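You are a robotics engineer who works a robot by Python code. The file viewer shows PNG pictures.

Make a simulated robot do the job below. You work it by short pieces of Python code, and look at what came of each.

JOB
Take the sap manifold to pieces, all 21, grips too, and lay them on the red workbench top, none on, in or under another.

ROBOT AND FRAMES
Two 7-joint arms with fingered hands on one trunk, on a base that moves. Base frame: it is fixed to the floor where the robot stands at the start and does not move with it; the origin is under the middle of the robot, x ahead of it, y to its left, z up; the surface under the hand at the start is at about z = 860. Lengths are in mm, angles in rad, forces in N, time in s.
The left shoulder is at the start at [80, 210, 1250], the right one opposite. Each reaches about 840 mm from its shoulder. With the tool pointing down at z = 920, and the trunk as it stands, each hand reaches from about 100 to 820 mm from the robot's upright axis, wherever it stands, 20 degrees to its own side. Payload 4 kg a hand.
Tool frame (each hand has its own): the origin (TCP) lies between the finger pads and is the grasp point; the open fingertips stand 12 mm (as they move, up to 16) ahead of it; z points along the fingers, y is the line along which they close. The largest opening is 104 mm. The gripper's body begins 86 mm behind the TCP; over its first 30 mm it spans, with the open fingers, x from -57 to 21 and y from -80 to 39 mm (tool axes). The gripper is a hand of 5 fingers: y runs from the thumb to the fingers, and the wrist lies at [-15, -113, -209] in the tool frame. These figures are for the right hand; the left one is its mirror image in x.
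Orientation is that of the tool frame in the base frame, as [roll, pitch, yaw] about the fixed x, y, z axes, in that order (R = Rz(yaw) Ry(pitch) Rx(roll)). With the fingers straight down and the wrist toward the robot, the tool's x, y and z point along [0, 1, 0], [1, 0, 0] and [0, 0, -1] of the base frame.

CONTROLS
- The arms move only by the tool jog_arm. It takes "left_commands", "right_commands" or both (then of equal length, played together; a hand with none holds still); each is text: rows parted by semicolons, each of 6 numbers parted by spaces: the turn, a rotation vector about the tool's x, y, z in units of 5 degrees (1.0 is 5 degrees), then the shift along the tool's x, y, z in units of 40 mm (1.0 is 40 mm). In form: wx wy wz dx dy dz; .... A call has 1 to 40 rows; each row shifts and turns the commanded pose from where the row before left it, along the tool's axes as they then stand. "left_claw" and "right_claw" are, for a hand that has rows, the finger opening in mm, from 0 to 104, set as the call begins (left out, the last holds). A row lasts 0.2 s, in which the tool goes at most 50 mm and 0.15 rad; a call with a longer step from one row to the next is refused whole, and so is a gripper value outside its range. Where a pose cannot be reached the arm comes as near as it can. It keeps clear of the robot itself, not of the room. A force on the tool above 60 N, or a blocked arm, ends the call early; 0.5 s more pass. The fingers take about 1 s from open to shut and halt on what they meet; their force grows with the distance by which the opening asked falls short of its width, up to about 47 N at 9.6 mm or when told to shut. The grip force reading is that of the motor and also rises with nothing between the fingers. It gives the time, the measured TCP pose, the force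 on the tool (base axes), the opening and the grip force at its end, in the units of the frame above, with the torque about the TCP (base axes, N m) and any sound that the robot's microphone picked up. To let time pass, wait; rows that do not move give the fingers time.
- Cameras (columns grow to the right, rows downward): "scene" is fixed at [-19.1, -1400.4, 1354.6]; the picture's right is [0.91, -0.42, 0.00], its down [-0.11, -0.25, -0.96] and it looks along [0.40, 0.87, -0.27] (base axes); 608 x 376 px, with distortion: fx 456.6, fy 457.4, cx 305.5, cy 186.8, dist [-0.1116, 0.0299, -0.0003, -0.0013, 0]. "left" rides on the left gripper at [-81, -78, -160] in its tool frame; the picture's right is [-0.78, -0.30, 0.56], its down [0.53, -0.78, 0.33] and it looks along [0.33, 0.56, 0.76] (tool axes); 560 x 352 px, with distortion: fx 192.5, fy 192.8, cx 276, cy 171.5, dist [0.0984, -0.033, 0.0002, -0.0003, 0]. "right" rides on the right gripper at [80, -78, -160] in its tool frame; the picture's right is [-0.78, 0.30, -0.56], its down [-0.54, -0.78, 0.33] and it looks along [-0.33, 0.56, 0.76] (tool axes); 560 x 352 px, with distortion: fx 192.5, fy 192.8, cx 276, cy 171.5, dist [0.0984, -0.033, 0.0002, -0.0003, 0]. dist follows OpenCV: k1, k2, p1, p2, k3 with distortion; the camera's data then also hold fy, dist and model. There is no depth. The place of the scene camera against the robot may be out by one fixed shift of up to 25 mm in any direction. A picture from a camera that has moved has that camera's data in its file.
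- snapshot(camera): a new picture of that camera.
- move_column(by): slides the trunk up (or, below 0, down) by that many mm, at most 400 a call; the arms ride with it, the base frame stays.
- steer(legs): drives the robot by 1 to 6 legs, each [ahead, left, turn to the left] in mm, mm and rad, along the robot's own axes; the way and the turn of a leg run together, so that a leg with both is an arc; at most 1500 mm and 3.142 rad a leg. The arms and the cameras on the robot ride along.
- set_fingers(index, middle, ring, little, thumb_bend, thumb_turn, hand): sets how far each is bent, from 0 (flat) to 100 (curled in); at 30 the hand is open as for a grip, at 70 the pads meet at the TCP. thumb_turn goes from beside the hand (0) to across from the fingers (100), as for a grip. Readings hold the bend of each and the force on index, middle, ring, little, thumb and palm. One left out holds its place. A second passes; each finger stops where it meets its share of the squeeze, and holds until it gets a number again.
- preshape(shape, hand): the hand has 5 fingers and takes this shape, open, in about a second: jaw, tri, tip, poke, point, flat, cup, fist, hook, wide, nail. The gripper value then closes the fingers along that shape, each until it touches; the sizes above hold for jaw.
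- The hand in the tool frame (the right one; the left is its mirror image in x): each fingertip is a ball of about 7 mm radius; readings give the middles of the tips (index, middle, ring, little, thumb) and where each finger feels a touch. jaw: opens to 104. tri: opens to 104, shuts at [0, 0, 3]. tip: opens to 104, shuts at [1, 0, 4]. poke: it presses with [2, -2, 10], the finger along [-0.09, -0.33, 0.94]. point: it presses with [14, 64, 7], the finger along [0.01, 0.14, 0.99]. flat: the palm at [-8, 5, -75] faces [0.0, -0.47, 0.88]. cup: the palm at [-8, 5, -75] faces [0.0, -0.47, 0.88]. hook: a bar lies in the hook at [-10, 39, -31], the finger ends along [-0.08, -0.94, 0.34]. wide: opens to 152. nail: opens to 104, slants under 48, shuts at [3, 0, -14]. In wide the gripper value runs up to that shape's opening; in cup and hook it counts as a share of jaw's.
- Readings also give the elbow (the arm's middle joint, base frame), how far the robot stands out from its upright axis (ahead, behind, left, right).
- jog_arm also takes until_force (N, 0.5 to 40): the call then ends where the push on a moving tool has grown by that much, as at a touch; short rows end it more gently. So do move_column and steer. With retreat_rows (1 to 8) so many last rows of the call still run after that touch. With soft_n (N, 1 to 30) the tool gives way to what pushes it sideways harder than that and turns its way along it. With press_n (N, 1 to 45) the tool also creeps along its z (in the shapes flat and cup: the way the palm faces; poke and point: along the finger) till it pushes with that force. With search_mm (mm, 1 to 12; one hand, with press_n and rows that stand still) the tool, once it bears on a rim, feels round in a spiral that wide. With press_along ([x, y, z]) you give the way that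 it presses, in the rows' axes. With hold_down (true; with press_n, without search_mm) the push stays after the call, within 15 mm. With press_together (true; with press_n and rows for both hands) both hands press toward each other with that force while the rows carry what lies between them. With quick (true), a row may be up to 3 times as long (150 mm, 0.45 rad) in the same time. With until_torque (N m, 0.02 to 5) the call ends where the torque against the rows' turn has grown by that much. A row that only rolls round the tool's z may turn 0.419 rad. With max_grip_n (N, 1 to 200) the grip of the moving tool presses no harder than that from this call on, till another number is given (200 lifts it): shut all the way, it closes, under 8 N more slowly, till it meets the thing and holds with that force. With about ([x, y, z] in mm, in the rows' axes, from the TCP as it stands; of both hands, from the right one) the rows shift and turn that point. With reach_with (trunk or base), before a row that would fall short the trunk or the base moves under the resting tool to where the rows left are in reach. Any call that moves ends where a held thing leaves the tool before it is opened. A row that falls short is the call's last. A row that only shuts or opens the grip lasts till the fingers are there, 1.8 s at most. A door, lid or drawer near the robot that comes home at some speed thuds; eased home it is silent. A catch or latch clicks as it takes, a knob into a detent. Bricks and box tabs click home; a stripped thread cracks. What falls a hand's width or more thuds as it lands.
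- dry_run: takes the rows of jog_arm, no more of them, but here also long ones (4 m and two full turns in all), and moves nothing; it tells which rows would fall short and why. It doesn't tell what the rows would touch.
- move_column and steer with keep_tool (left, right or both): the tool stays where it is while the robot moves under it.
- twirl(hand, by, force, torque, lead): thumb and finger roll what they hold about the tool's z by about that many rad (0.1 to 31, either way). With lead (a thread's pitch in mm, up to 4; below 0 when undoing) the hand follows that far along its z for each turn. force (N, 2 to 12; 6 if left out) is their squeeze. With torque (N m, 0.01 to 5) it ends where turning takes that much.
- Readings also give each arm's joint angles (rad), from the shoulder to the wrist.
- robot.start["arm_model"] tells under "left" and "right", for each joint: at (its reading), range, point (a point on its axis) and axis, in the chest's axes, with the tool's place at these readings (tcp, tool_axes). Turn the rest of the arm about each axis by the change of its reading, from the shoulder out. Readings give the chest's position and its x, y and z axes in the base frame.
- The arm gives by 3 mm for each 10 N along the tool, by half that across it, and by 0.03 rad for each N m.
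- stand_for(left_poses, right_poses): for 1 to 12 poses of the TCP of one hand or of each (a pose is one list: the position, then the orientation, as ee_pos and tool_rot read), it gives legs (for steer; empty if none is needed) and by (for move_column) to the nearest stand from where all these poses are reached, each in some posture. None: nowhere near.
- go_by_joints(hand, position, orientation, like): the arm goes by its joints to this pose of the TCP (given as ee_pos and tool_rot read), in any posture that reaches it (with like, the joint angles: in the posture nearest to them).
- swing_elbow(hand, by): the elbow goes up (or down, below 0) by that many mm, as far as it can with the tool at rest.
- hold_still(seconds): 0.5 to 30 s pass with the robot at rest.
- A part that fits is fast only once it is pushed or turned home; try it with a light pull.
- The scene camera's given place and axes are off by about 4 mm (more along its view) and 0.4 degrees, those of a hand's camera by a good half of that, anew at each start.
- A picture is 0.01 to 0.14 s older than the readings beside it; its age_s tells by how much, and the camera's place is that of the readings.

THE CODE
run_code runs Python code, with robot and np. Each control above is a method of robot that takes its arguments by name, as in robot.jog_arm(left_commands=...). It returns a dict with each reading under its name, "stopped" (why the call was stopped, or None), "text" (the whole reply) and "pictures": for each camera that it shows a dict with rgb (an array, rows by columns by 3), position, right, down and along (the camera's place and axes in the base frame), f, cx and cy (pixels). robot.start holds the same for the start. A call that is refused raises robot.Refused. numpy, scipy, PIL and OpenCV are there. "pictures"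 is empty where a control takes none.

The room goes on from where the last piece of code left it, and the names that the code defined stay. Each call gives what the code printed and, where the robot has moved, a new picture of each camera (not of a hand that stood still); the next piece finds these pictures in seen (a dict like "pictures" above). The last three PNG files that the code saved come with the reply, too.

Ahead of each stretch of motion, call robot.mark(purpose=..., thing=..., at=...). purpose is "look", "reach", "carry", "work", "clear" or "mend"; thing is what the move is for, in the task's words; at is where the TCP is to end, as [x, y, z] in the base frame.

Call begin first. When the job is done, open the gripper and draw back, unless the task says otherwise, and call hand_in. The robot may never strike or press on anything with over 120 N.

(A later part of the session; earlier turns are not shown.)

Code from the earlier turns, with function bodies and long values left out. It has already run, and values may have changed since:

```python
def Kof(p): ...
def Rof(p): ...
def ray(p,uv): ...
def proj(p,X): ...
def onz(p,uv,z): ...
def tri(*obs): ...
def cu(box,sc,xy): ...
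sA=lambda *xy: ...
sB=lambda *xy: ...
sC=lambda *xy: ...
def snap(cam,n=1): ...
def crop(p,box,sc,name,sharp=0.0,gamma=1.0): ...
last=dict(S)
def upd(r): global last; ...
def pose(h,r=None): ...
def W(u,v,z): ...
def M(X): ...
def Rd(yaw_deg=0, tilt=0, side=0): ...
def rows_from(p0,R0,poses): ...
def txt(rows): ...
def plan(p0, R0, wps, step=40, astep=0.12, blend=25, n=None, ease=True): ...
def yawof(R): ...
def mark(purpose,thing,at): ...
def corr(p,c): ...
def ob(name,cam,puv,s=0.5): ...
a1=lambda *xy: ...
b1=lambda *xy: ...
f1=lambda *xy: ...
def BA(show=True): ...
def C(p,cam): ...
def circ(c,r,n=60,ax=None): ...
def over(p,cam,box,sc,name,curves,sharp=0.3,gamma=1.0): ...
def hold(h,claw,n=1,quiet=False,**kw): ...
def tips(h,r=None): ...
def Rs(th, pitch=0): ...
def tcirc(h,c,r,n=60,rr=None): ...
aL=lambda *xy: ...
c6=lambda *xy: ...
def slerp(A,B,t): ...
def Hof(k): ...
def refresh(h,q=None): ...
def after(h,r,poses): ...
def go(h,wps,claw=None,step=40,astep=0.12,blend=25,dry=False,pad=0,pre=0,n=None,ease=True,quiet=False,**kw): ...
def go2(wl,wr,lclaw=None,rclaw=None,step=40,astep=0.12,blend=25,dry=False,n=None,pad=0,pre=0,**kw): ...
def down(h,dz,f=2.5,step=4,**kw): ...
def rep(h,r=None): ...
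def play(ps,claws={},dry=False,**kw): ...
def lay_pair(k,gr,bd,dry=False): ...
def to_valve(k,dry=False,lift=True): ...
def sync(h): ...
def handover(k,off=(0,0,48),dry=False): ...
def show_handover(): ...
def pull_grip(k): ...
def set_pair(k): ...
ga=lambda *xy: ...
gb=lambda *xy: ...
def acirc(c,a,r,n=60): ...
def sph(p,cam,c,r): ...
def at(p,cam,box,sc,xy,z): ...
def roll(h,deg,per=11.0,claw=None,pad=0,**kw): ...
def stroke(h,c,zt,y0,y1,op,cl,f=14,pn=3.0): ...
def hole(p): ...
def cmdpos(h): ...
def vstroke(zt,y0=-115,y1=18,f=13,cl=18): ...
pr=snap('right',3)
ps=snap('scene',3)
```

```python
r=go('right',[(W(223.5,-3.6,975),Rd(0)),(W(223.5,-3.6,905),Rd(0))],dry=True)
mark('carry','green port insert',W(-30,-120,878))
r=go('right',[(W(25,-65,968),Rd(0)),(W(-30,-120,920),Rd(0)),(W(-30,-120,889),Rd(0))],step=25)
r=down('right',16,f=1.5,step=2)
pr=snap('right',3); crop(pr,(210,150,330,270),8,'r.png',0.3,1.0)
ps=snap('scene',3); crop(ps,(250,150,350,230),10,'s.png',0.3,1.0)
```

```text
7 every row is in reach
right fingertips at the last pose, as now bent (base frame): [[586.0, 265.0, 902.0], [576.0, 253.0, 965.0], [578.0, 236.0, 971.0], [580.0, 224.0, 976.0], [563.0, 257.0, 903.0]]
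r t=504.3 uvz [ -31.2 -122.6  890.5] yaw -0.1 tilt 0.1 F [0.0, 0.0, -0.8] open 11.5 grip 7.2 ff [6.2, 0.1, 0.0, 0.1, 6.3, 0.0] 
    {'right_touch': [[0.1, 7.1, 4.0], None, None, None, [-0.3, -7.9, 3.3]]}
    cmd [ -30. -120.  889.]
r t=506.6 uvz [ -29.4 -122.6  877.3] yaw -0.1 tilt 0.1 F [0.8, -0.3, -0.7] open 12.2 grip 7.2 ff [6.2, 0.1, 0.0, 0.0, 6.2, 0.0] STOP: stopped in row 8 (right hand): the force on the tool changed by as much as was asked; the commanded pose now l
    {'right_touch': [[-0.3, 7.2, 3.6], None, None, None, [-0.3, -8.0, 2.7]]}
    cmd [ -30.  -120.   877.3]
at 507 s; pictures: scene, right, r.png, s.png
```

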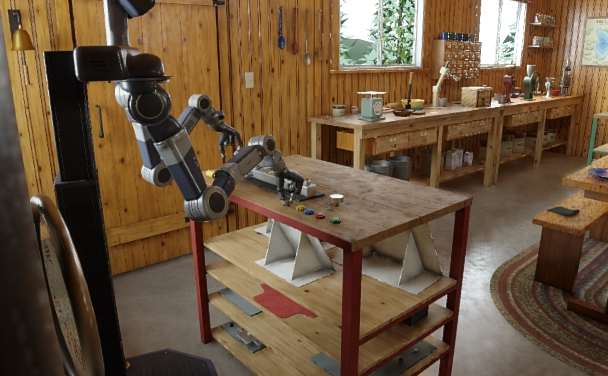

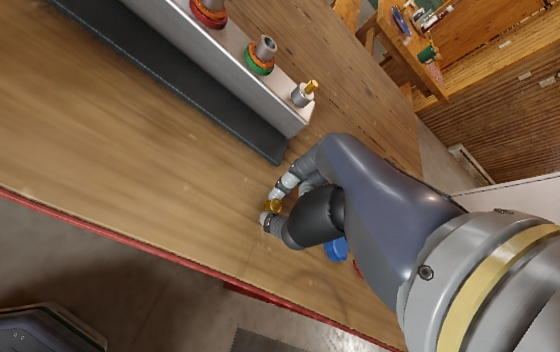

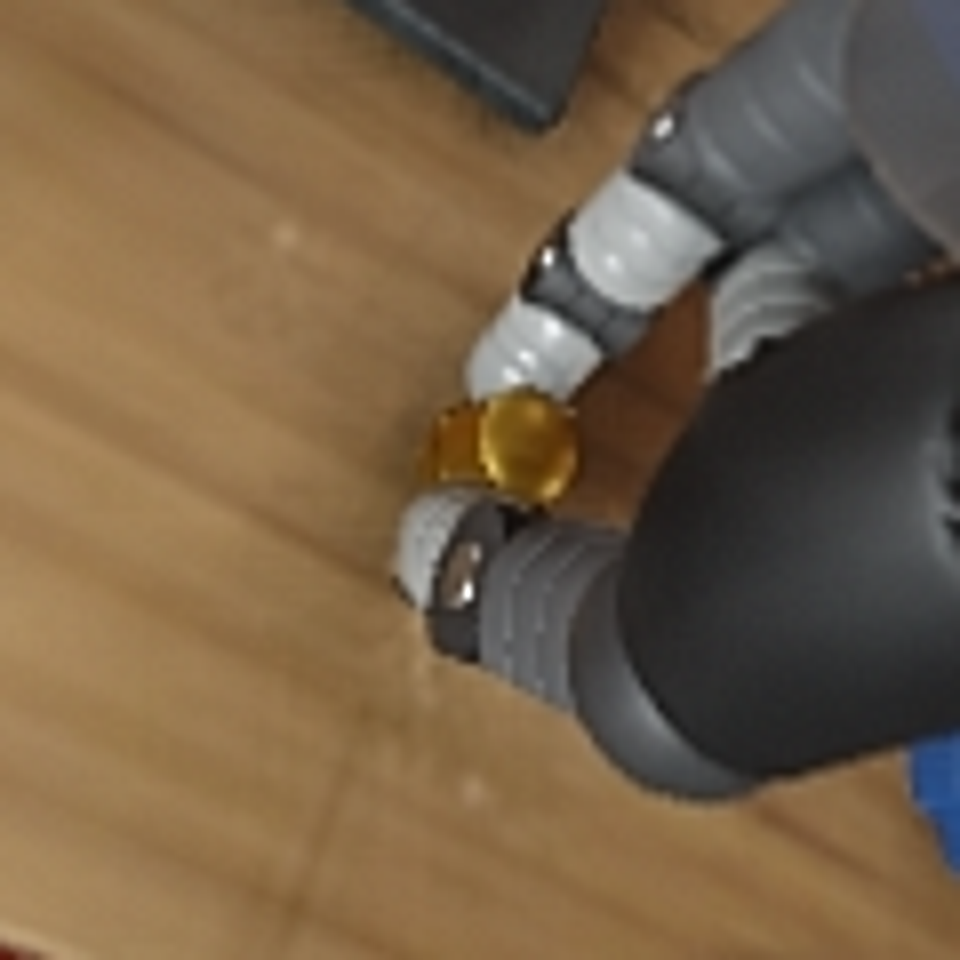

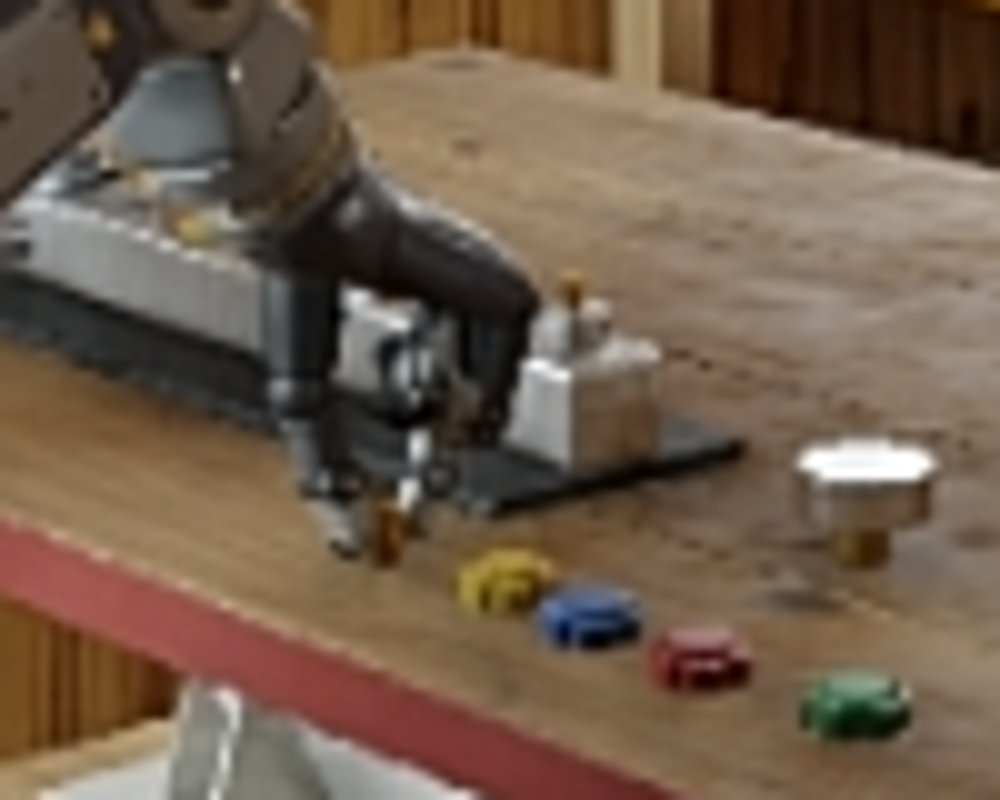

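```python
mark('clear','green port insert',W(-30,-120,915))
r=hold('right',30,n=2)
pr=snap('right',2); crop(pr,(210,150,330,270),6,'r0.png',0.3,1.0)
mark('reach','red port insert',W(112.2,-5.5,940))
r=go('right',[(W(-30,-120,925),Rd(0)),(W(40,-70,975),Rd(0)),(W(112.2,-5.3,975),Rd(0)),(W(112.2,-5.3,958),Rd(0))],step=30)
pr=snap('right',3)
over(pr,'right',(210,150,330,260),8,'r.png',[(circ(W(112,-6,943),7),'cyan'),(circ(W(112,-6,930),8.5),'lime')])
print(tips('right'))
```

```text
r t=508.3 uvz [ -30.  -120.6  875. ] yaw -0.1 tilt 0.1 F [0.1, -0.1, 0.09] open 30.3 grip 0.1 ff [0.1, 0.0, 0.0, 0.0, 0.0, 0.0] 
r t=510.8 uvz [111.7  -5.4 956.6] yaw -0.1 tilt 0.2 F [-0.3, -0.5, -0.2] open 30.3 grip 0.1 ff [0.0, 0.1, 0.0, 0.0, 0.0, 0.0] 
    cmd [112.2  -5.3 958. ]
[[ 112.    15.6  952.3]
 [ 103.3   -9.1 1003.7]
 [  86.3  -12.3 1013.4]
 [  75.8  -12.2 1018.9]
 [ 110.8  -28.4  954.6]]
at 511 s; pictures: scene, right, r0.png, r.png
```

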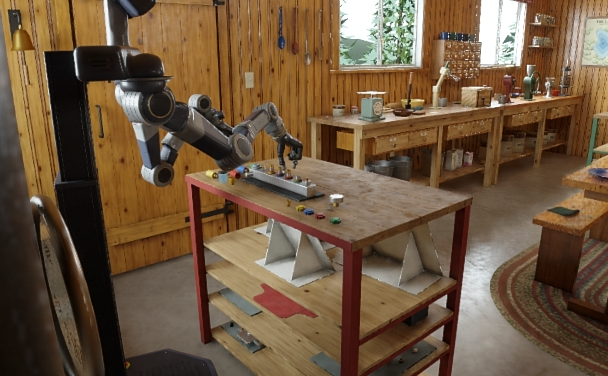

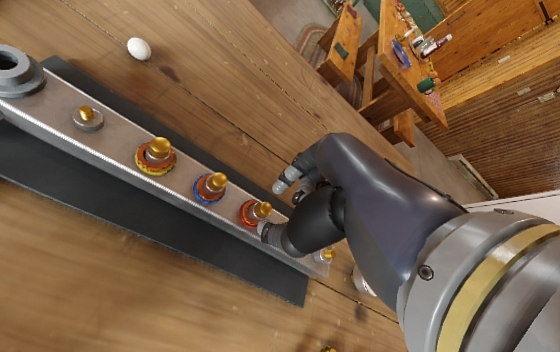

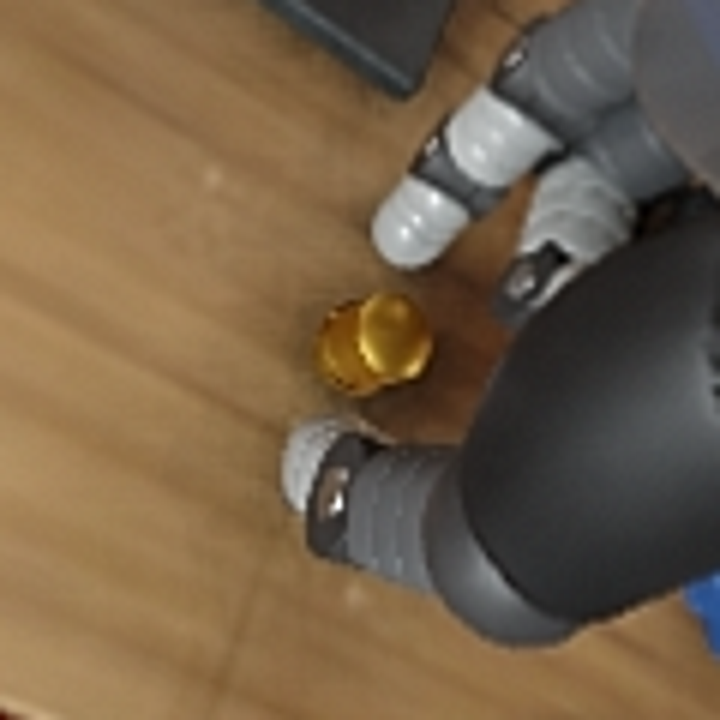

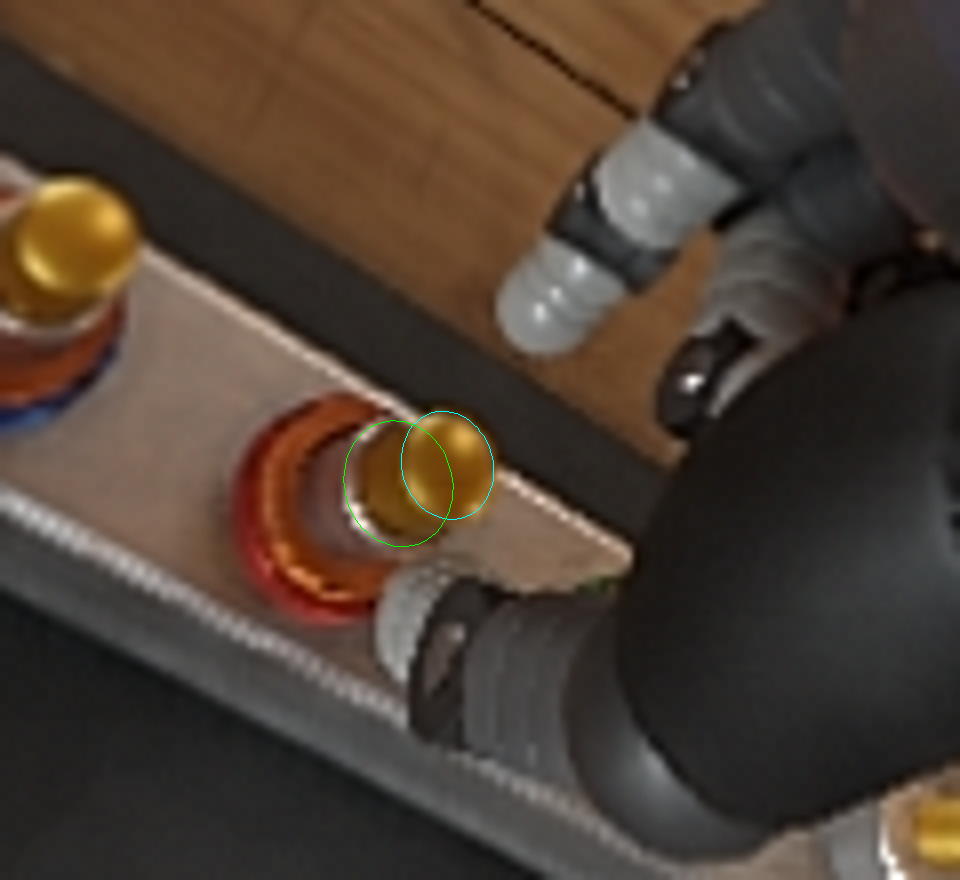

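```python
r=go('right',[(W(112.2,-5.3,940),Rd(0))],step=12)
r=hold('right',7,n=3,max_grip_n=7)
print(tips('right')[[0,4]])
ok=9<last['right_opening']<15 and last['right_finger forces'][0]>3
if ok:
    mark('carry','red port insert',W(20,-120,877))
    r=go('right',[(W(112.2,-5.3,970),Rd(0))],step=5,ease=False,until_force=4)
pr=snap('right',3); crop(pr,(210,150,330,270),8,'r.png',0.3,1.0)
```

```text
r t=511.9 uvz [112.8  -7.  939.1] yaw -0.1 tilt 0.1 F [-0.5, 0.3, 0.3] open 30.3 grip 0.0 ff [0.0, 0.0, 0.0, 0.0, 0.1, 0.0] 
    cmd [112.2  -5.3 940. ]
r t=513.5 uvz [113.   -6.5 939.5] yaw -0.1 tilt 0.1 F [-0.07, -0.14, 0.62] open 14.1 grip 7.2 ff [5.5, 0.0, 0.1, 0.0, 6.1, 0.0] 
    {'right_touch': [[-0.5, 6.6, 4.8], None, None, None, [0.8, -8.8, 4.3]]}
[[114.    5.3 935.8]
 [112.9 -20.4 937.1]]
r t=515.2 uvz [111.5  -6.3 969.8] yaw -0.1 tilt 0.1 F [0.0, -0.2, 0.2] open 14.2 grip 7.1 ff [5.3, 0.0, 0.0, 0.0, 5.3, 0.0] 
    {'right_touch': [[-0.7, 6.3, 2.6], None, None, None, [0.6, -7.9, 3.7]]}
    cmd [112.2  -5.3 970. ]
at 515 s; pictures: scene, right, r.png
```

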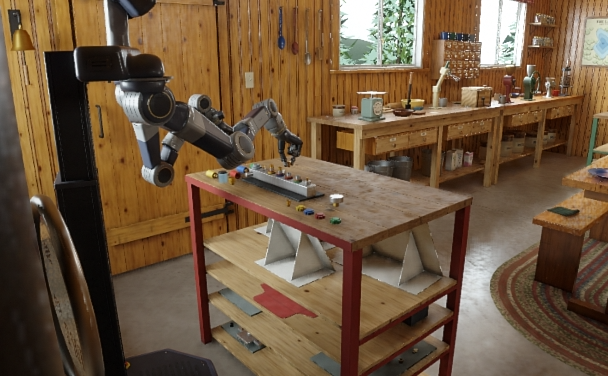

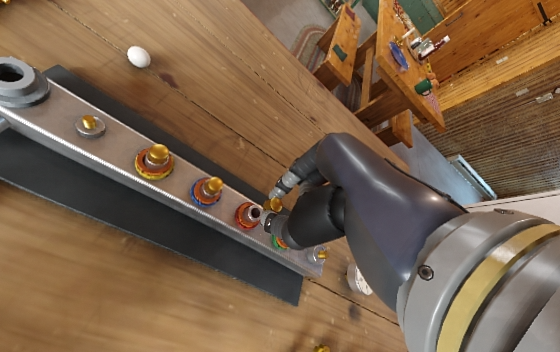

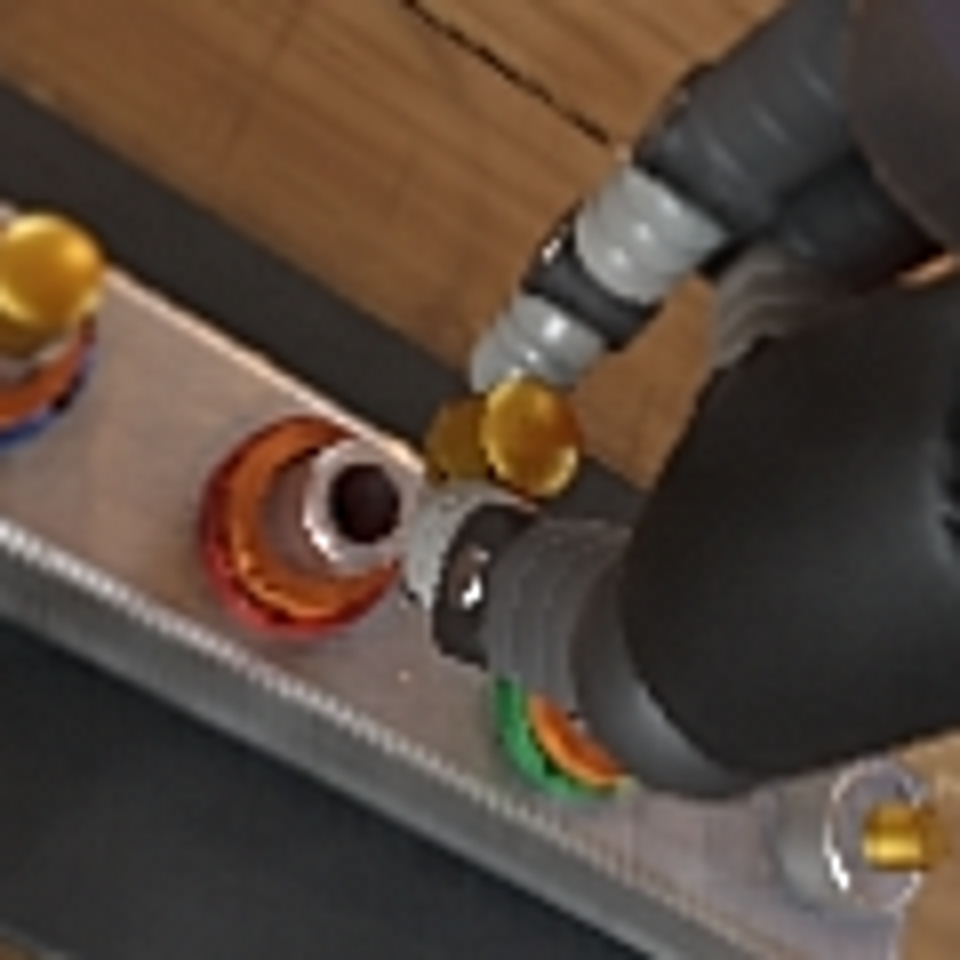

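```python
r=go('right',[(W(70,-65,962),Rd(0)),(W(18,-120,920),Rd(0)),(W(18,-120,884),Rd(0))],step=25)
r=down('right',14,f=1.5,step=2)
if r['stopped'] and 'changed by' in r['stopped']:
    mark('clear','red port insert',W(18,-120,915))
    r=hold('right',30,n=2)
    pr=snap('right',2); crop(pr,(210,150,330,270),6,'r0.png',0.3,1.0)
    mark('reach','blue port insert',W(168.3,-4.3,940))
    r=go2([(W(450,-170,1020),Rd(0))],[(W(18,-120,925),Rd(0)),(W(90,-70,975),Rd(0)),(W(168.3,-4.3,975),Rd(0)),(W(168.3,-4.3,958),Rd(0))],step=30)
    pr=snap('right',3)
    over(pr,'right',(210,150,330,260),8,'r.png',[(circ(W(168,-5,943),7),'cyan'),(circ(W(168,-5,930),8.5),'lime')])
    print(tips('right')[[0,4]])
```

```text
r t=517.4 uvz [  17.1 -122.   882.4] yaw -0.1 tilt 0.2 F [-0.5, 0.7, 0.0] open 14.2 grip 6.9 ff [5.3, 0.0, 0.1, 0.1, 5.2, 0.0] 
    {'right_touch': [[-0.3, 6.6, 2.5], None, None, None, [0.7, -8.0, 3.6]]}
    cmd [  18. -120.  884.]
r t=519.2 uvz [  17.7 -121.   875.4] yaw -0.1 tilt 0.1 F [0.0, 1.0, -0.3] open 14.1 grip 7.4 ff [5.4, 0.0, 0.1, 0.0, 5.4, 0.0] STOP: stopped in row 6 (right hand): the force on the tool changed by as much as was asked; the commanded pose now l
    {'right_touch': [[-0.3, 6.7, 2.1], None, None, None, [1.2, -7.9, 3.0]]}
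    cmd [  18.  -120.   875.4]
r t=520.9 uvz [  17.7 -120.9  875.4] yaw -0.1 tilt 0.1 F [0.01, 0.21, 0.06] open 32.5 grip 0.1 ff [0.0, 0.1, 0.0, 0.0, 0.0, 0.1] 
l t=523.4 uvz [ 449.9 -171.2 1020.7] yaw 0.2 tilt 0.2 F [0.0, -0.1, 0.4] open 42.4 grip 0.0 ff [0.1, 0.1, 0.0, 0.0, 0.0, 0.0] 
    cmd [ 450. -170. 1020.]
r t=523.4 uvz [167.8  -3.8 956.9] yaw -0.1 tilt 0.2 F [-0.8, -0.6, -1.3] open 32.5 grip 0.0 ff [0.1, 0.0, 0.1, 0.1, 0.0, 0.1] 
    cmd [168.3  -4.3 958. ]
[[167.9  18.1 953.1]
 [166.9 -26.4 955.5]]
at 523 s; pictures: scene, right, left, r0.png, r.png
```

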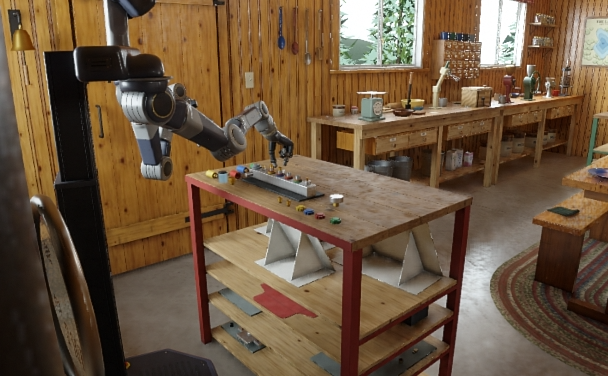

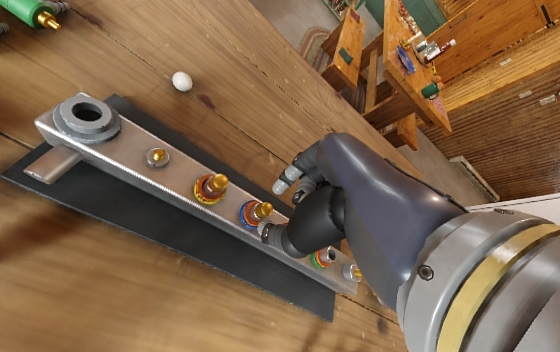

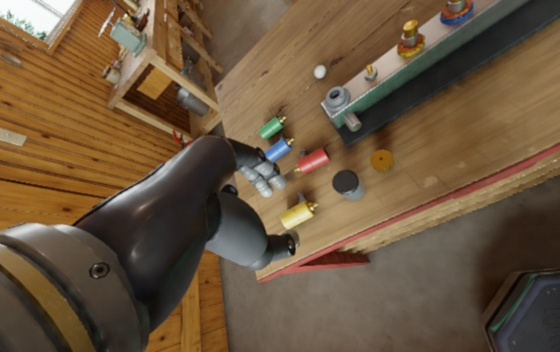

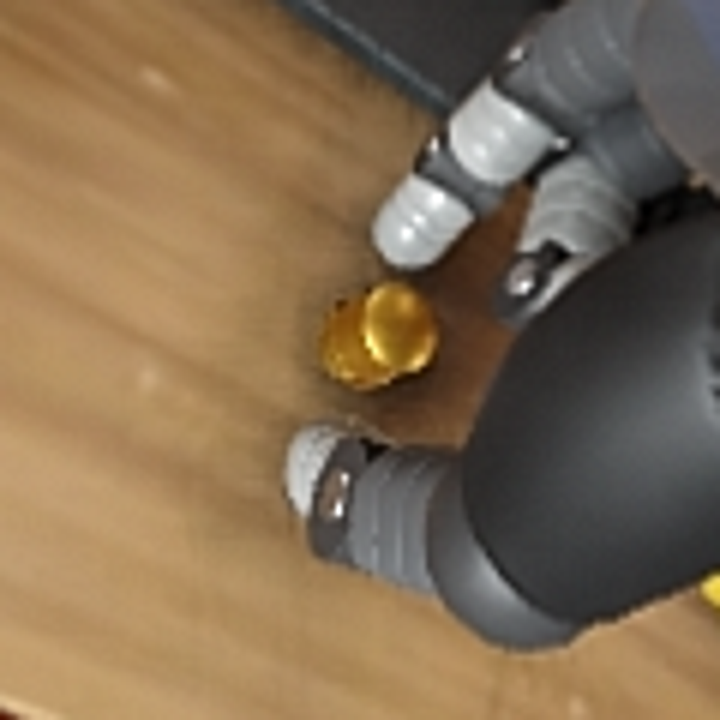

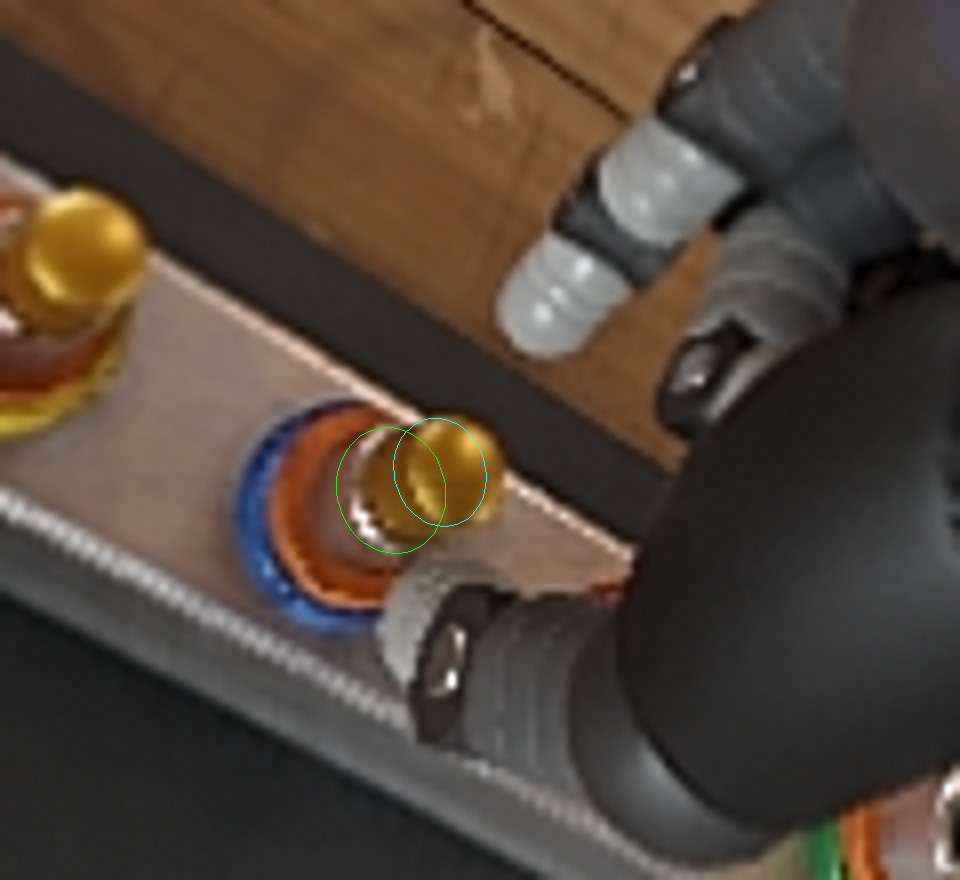

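```python
box=(210,150,330,260)
c=at(pr,'right',box,8,(456,472),943); print(c)
r=go('right',[(W(c[0]+0.3,c[1],940),Rd(0))],step=12)
r=hold('right',7,n=3,max_grip_n=7)
print(tips('right')[[0,4]])
ok=9<last['right_opening']<16 and last['right_finger forces'][0]>3
if ok:
    mark('carry','blue port insert',W(66,-120,876))
    r=go('right',[(W(c[0]+0.3,c[1],970),Rd(0))],step=5,ease=False,until_force=4)
pr=snap('right',3); crop(pr,(210,150,330,270),8,'r.png',0.3,1.0)
```

```text
[165.9  -4.  943. ]
r t=524.4 uvz [166.   -4.9 939.7] yaw -0.1 tilt 0.1 F [0.3, -0.7, 0.0] open 32.5 grip 0.0 ff [0.1, 0.0, 0.0, 0.0, 0.0, 0.0] 
    cmd [166.2  -4.  940. ]
r t=525.9 uvz [165.8  -4.7 940.1] yaw -0.1 tilt 0.1 F [-0.15, -0.4, 0.34] open 12.9 grip 4.3 ff [3.0, 0.1, 0.1, 0.1, 2.9, 0.0] 
    {'right_touch': [[2.1, 6.5, 4.2], None, None, None, [1.7, -7.9, 2.8]]}
[[167.    8.  936.5]
 [165.9 -17.7 938. ]]
at 526 s; pictures: scene, right, r.png
```

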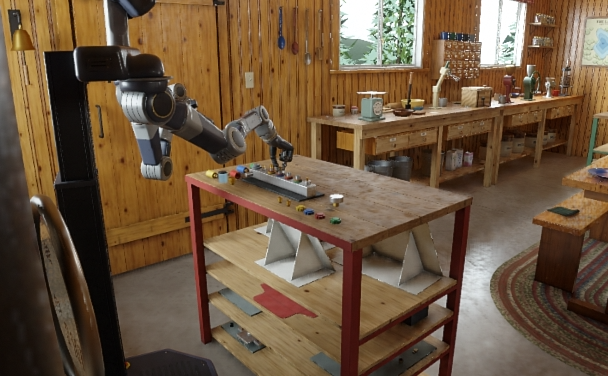

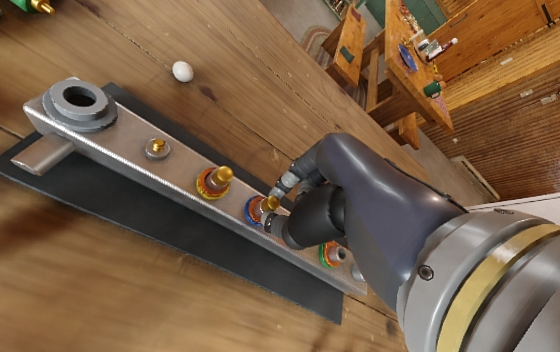

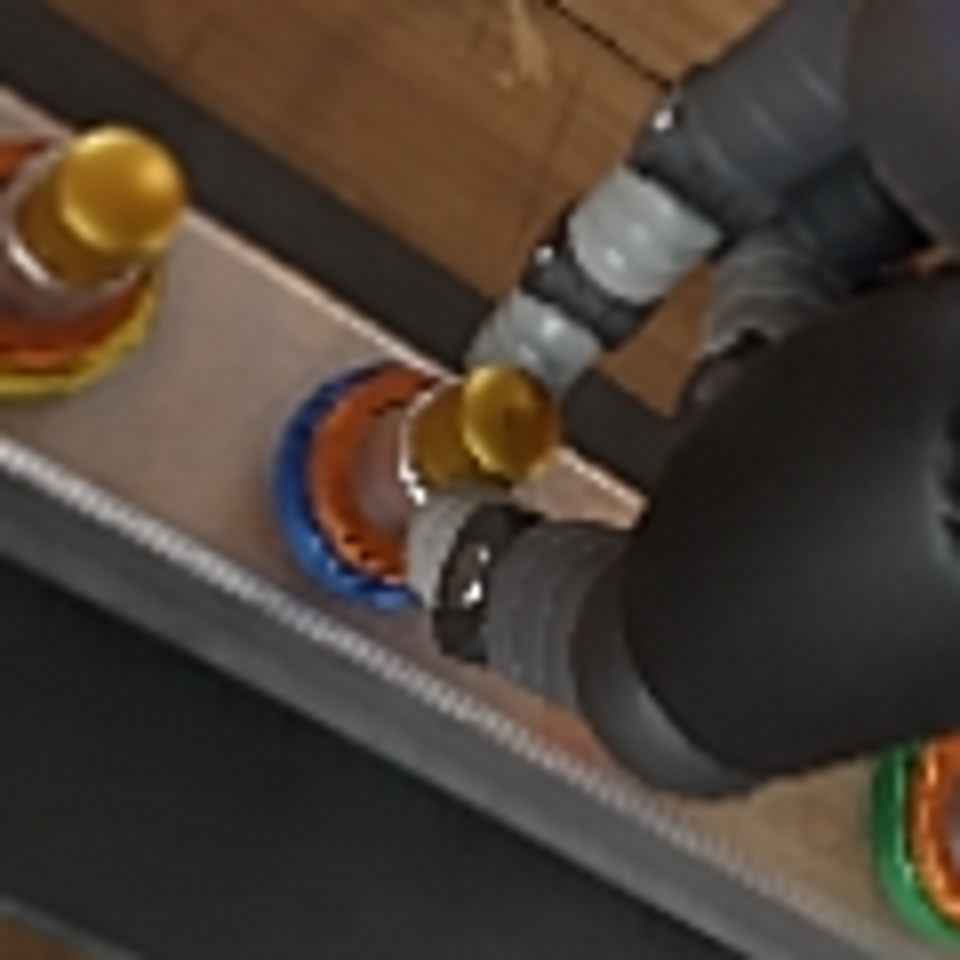

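```python
mark('reach','blue port insert',W(169,-4,940))
r=go('right',[(W(169.0,-3.6,940),Rd(0))],claw=19,pre=1,n=1)
r=hold('right',7,n=4,max_grip_n=7)
print(tips('right')[[0,4]])
t=r.get('right_touch') or [None]*5
ok=9<last['right_opening']<16 and last['right_finger forces'][0]>2.5 and t[0] and t[4] and abs(t[0][0]+t[4][0])/2<1.3
if ok:
    mark('carry','blue port insert',W(66,-120,876))
    r=go('right',[(W(169,-3.6,970),Rd(0))],step=5,ease=False,until_force=4)
pr=snap('right',3); crop(pr,(210,150,330,270),8,'r.png',0.3,1.0)
```

```text
r t=528.0 uvz [167.   -4.6 938.6] yaw -0.1 tilt 0.1 F [0.8, -0.5, 0.1] open 20.0 grip 0.0 ff [0.0, 0.0, 0.1, 0.1, 0.1, 0.0] 
    cmd [169.   -3.6 940. ]
r t=529.7 uvz [166.9  -3.3 940. ] yaw -0.1 tilt 0.1 F [-0.08, -0.53, 0.87] open 13.7 grip 5.2 ff [4.4, 0.0, 0.1, 0.0, 4.9, 0.1] 
    {'right_touch': [[2.1, 6.8, 4.7], None, None, None, [0.8, -9.1, 3.2]]}
[[167.6   8.  937.6]
 [166.7 -17.5 937.9]]
at 530 s; pictures: scene, r.png
```

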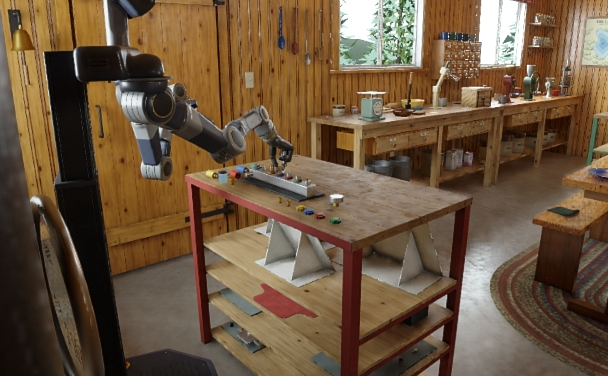

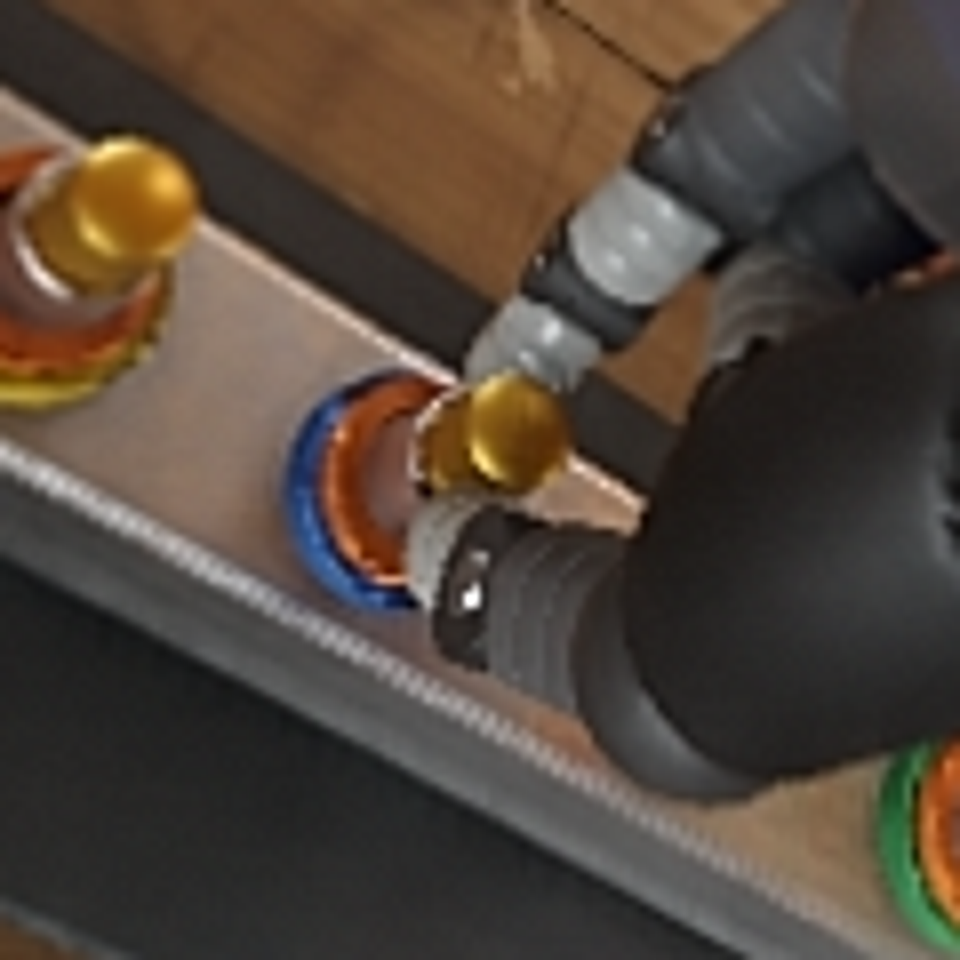

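```python
mark('carry','blue port insert',W(66,-120,876))
r=go('right',[(W(169,-3.6,970),Rd(0))],step=5,ease=False,until_force=4)
pr=snap('right',3); crop(pr,(210,150,330,270),8,'r.png',0.3,1.0)
```

```text
r t=531.6 uvz [166.3  -4.4 968.3] yaw -0.1 tilt 0.1 F [-0.5, 0.5, 0.7] open 14.5 grip 3.2 ff [2.3, 0.0, 0.0, 0.0, 2.2, 0.0] 
    {'right_touch': [[2.3, 7.5, 3.7], None, None, None, [3.0, -8.7, 2.8]]}
    cmd [169.   -3.6 970. ]
at 532 s; pictures: scene, right, r.png
```

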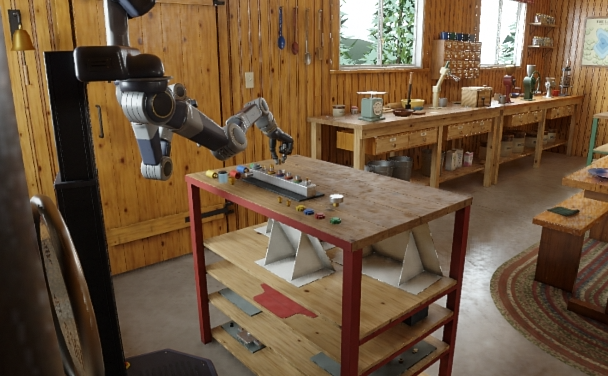

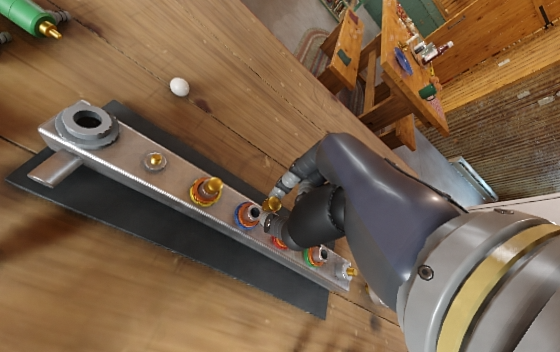

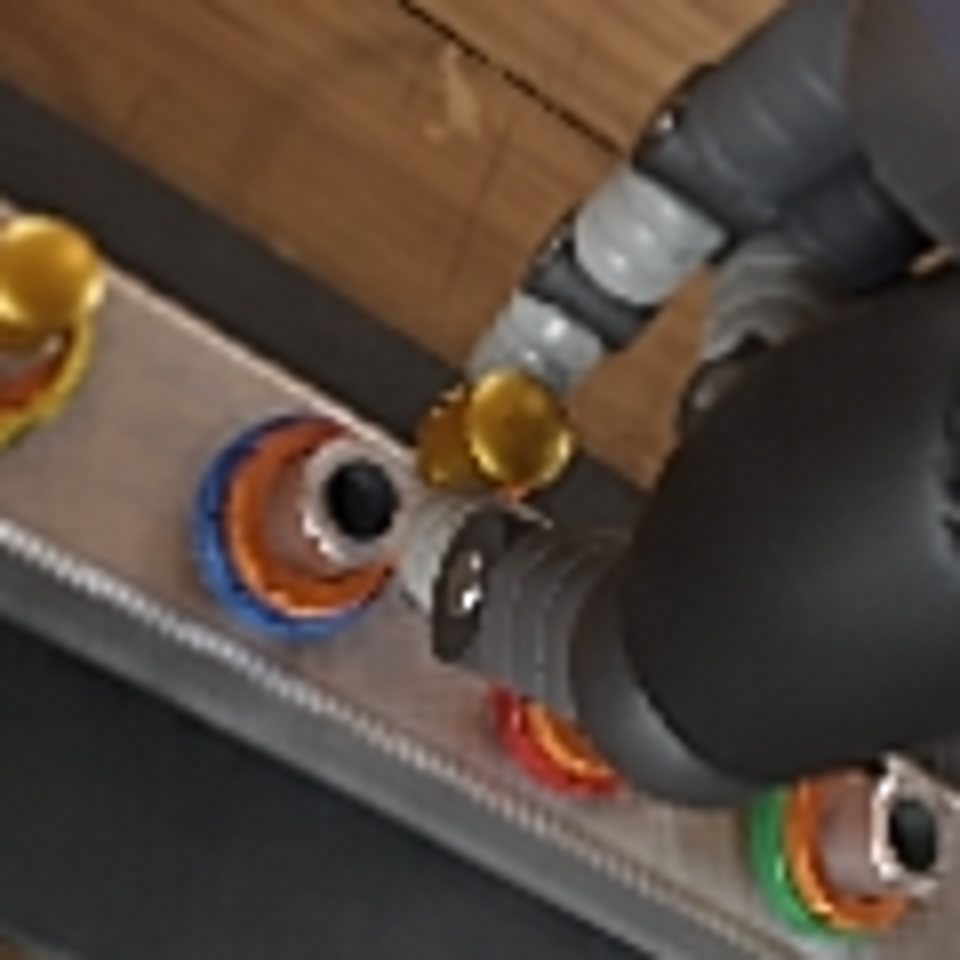

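```python
mark('carry','blue port insert',W(118,-120,876))
r=go('right',[(W(150,-55,962),Rd(0)),(W(118,-120,915),Rd(0)),(W(118,-120,884),Rd(0))],step=16)
if not r['stopped'] and last['right_finger forces'][0]>1:
    r=down('right',11,f=1.0,step=2)
pr=snap('right',3); crop(pr,(210,150,330,270),8,'r.png',0.3,1.0)
```

```text
r t=535.0 uvz [ 117.7 -121.2  882.3] yaw -0.1 tilt 0.1 F [-0.9, -1.0, 0.3] open 12.5 grip 3.0 ff [2.2, 0.0, 0.1, 0.1, 2.2, 0.0] 
    {'right_touch': [[2.1, 6.9, 3.4], None, None, None, [0.9, -7.5, 3.6]]}
    cmd [ 118. -120.  884.]
r t=536.9 uvz [ 117.4 -121.3  874.2] yaw -0.1 tilt 0.1 F [0.4, -0.7, 0.6] open 12.5 grip 3.2 ff [2.3, 0.1, 0.0, 0.0, 2.4, 0.1] STOP: stopped in row 6 (right hand): the force on the tool changed by as much as was asked; the commanded pose now l
    {'right_touch': [[2.3, 6.7, 3.7], None, None, None, [1.3, -7.2, 3.0]]}
    cmd [ 118.  -120.   874.2]
at 537 s; pictures: scene, right, r.png
```

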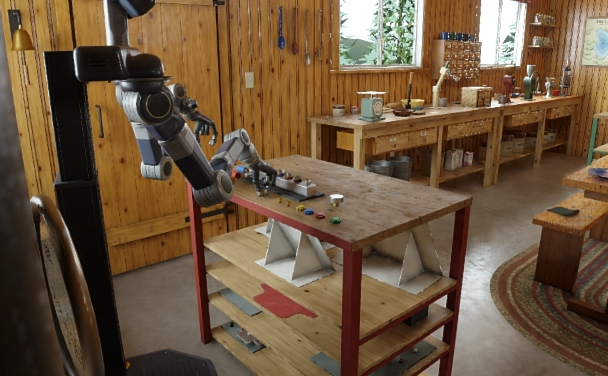

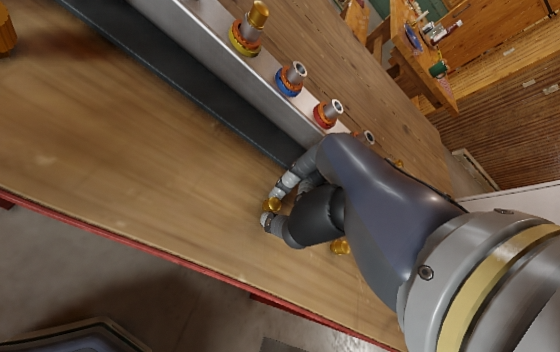

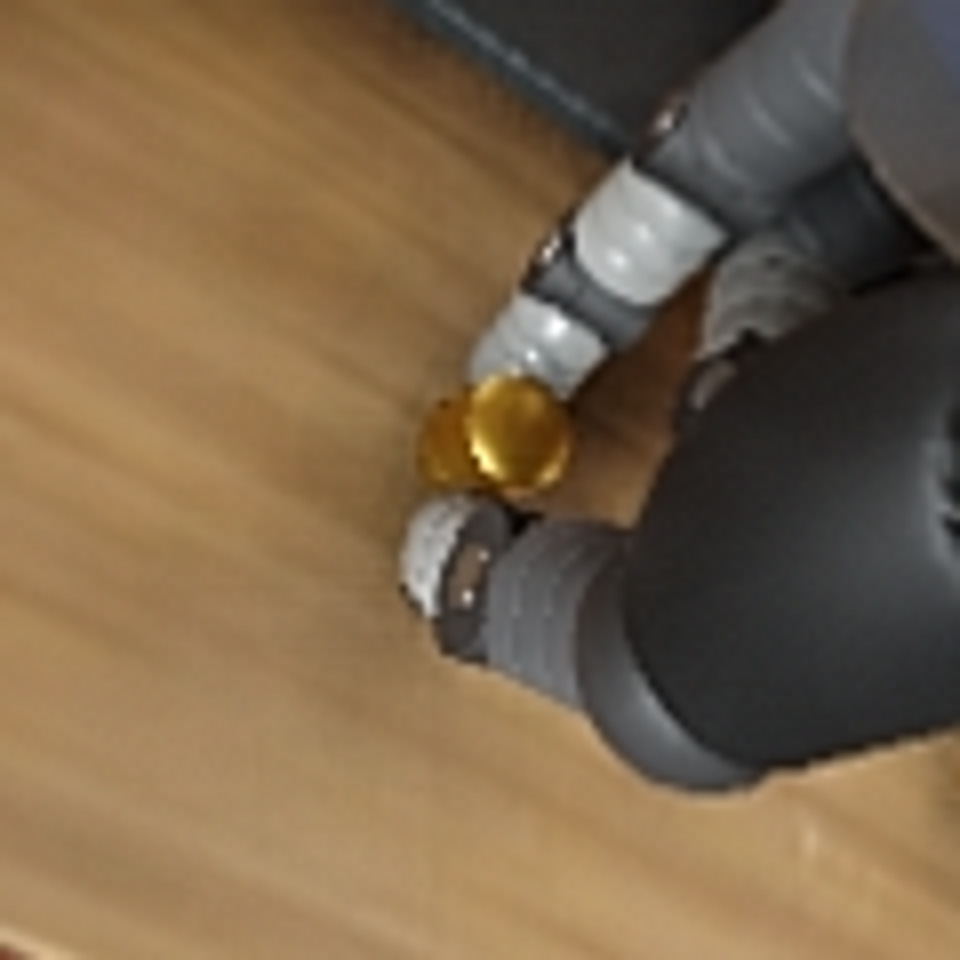

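```python
mark('clear','blue port insert',W(118,-120,915))
r=hold('right',30,n=2)
pr=snap('right',2); crop(pr,(210,150,330,270),6,'r0.png',0.3,1.0)
mark('reach','yellow port insert',W(225,-3.3,940))
r=go('right',[(W(118,-120,925),Rd(0)),(W(175,-70,975),Rd(0)),(W(225.2,-3.3,975),Rd(0)),(W(225.2,-3.3,946),Rd(0))],step=30,blend=15)
pr=snap('right',3)
over(pr,'right',(210,150,330,270),8,'r.png',[(circ(W(224,-3.6,943),7),'cyan'),(circ(W(224,-3.6,930),8.5),'lime')])
print(tips('right')[[0,4]])
```

```text
r t=538.6 uvz [ 117.4 -121.3  874.2] yaw -0.1 tilt 0.1 F [-0.12, 0.08, 0.29] open 30.9 grip 0.0 ff [0.0, 0.0, 0.0, 0.0, 0.0, 0.1] 
r t=541.0 uvz [224.2  -2.2 945.3] yaw -0.1 tilt 0.2 F [-0.7, 0.1, -0.2] open 30.9 grip 0.0 ff [0.0, 0.0, 0.0, 0.0, 0.1, 0.0] 
    cmd [225.2  -3.3 946. ]
[[224.7  19.6 941.1]
 [223.5 -25.  942.1]]
at 541 s; pictures: scene, right, r0.png, r.png
```

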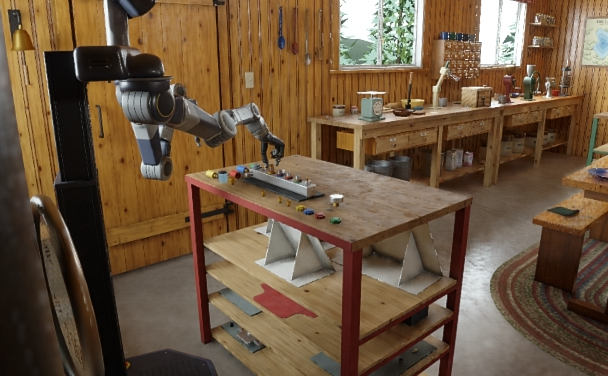

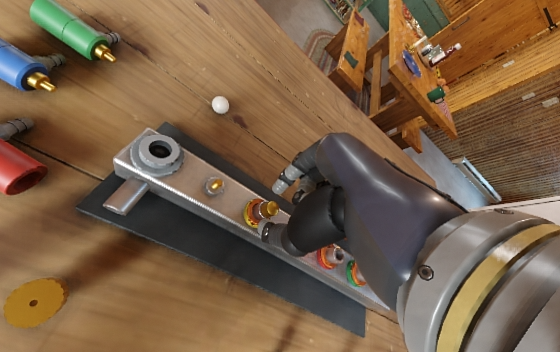

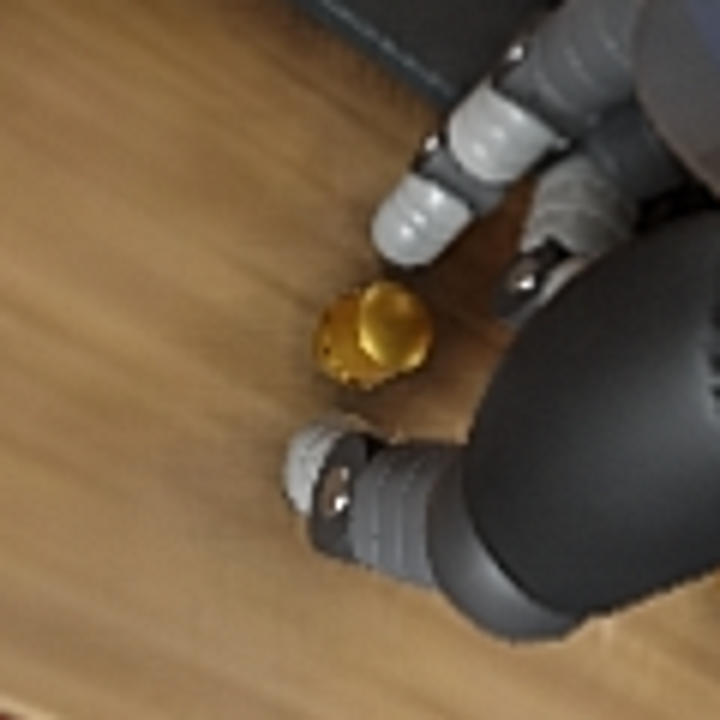

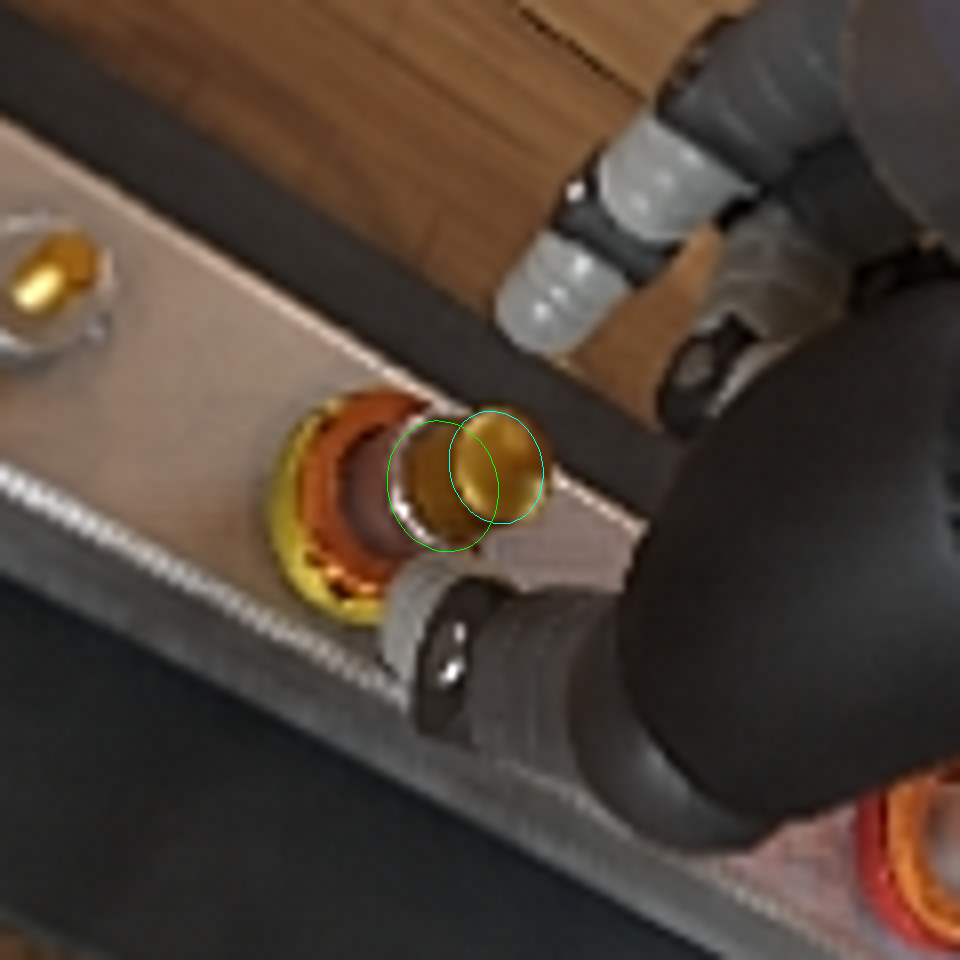

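```python
r=go('right',[(W(225.2,-4,940),Rd(0))],step=8)
r=hold('right',7,n=3,max_grip_n=7)
t=r.get('right_touch') or [None]*5
ok=9<last['right_opening']<16 and last['right_finger forces'][0]>2.5 and t[0] and t[4] and abs(t[0][0]+t[4][0])/2<1.7
if ok:
    mark('carry','yellow port insert',W(166,-120,876))
    r=go('right',[(W(225.2,-4,970),Rd(0))],step=5,ease=False,until_force=4)
pr=snap('right',3); crop(pr,(210,150,330,270),8,'r.png',0.3,1.0)
```

```text
r t=541.8 uvz [224.3  -3.6 940.1] yaw -0.1 tilt 0.1 F [0.0, 0.6, 0.6] open 30.9 grip 0.0 ff [0.1, 0.0, 0.1, 0.0, 0.0, 0.0] 
    cmd [225.2  -4.  940. ]
r t=543.3 uvz [224.5  -4.1 940.4] yaw -0.1 tilt 0.2 F [-0.59, -0.22, 0.47] open 14.0 grip 7.3 ff [4.7, 0.1, 0.0, 0.0, 6.4, 0.1] 
    {'right_touch': [[0.5, 7.0, 3.1], None, None, None, [-0.6, -7.9, 3.7]]}
r t=545.8 uvz [224.2  -5.2 969.7] yaw -0.1 tilt 0.2 F [-0.9, 0.0, -1.4] open 11.9 grip 7.7 ff [5.0, 0.1, 0.0, 0.0, 5.0, 0.1] 
    {'right_touch': [[-0.8, 8.6, 4.1], None, None, None, [-1.2, -6.6, 3.5]]}
    cmd [225.2  -4.  970. ]
at 546 s; pictures: scene, right, r.png
```

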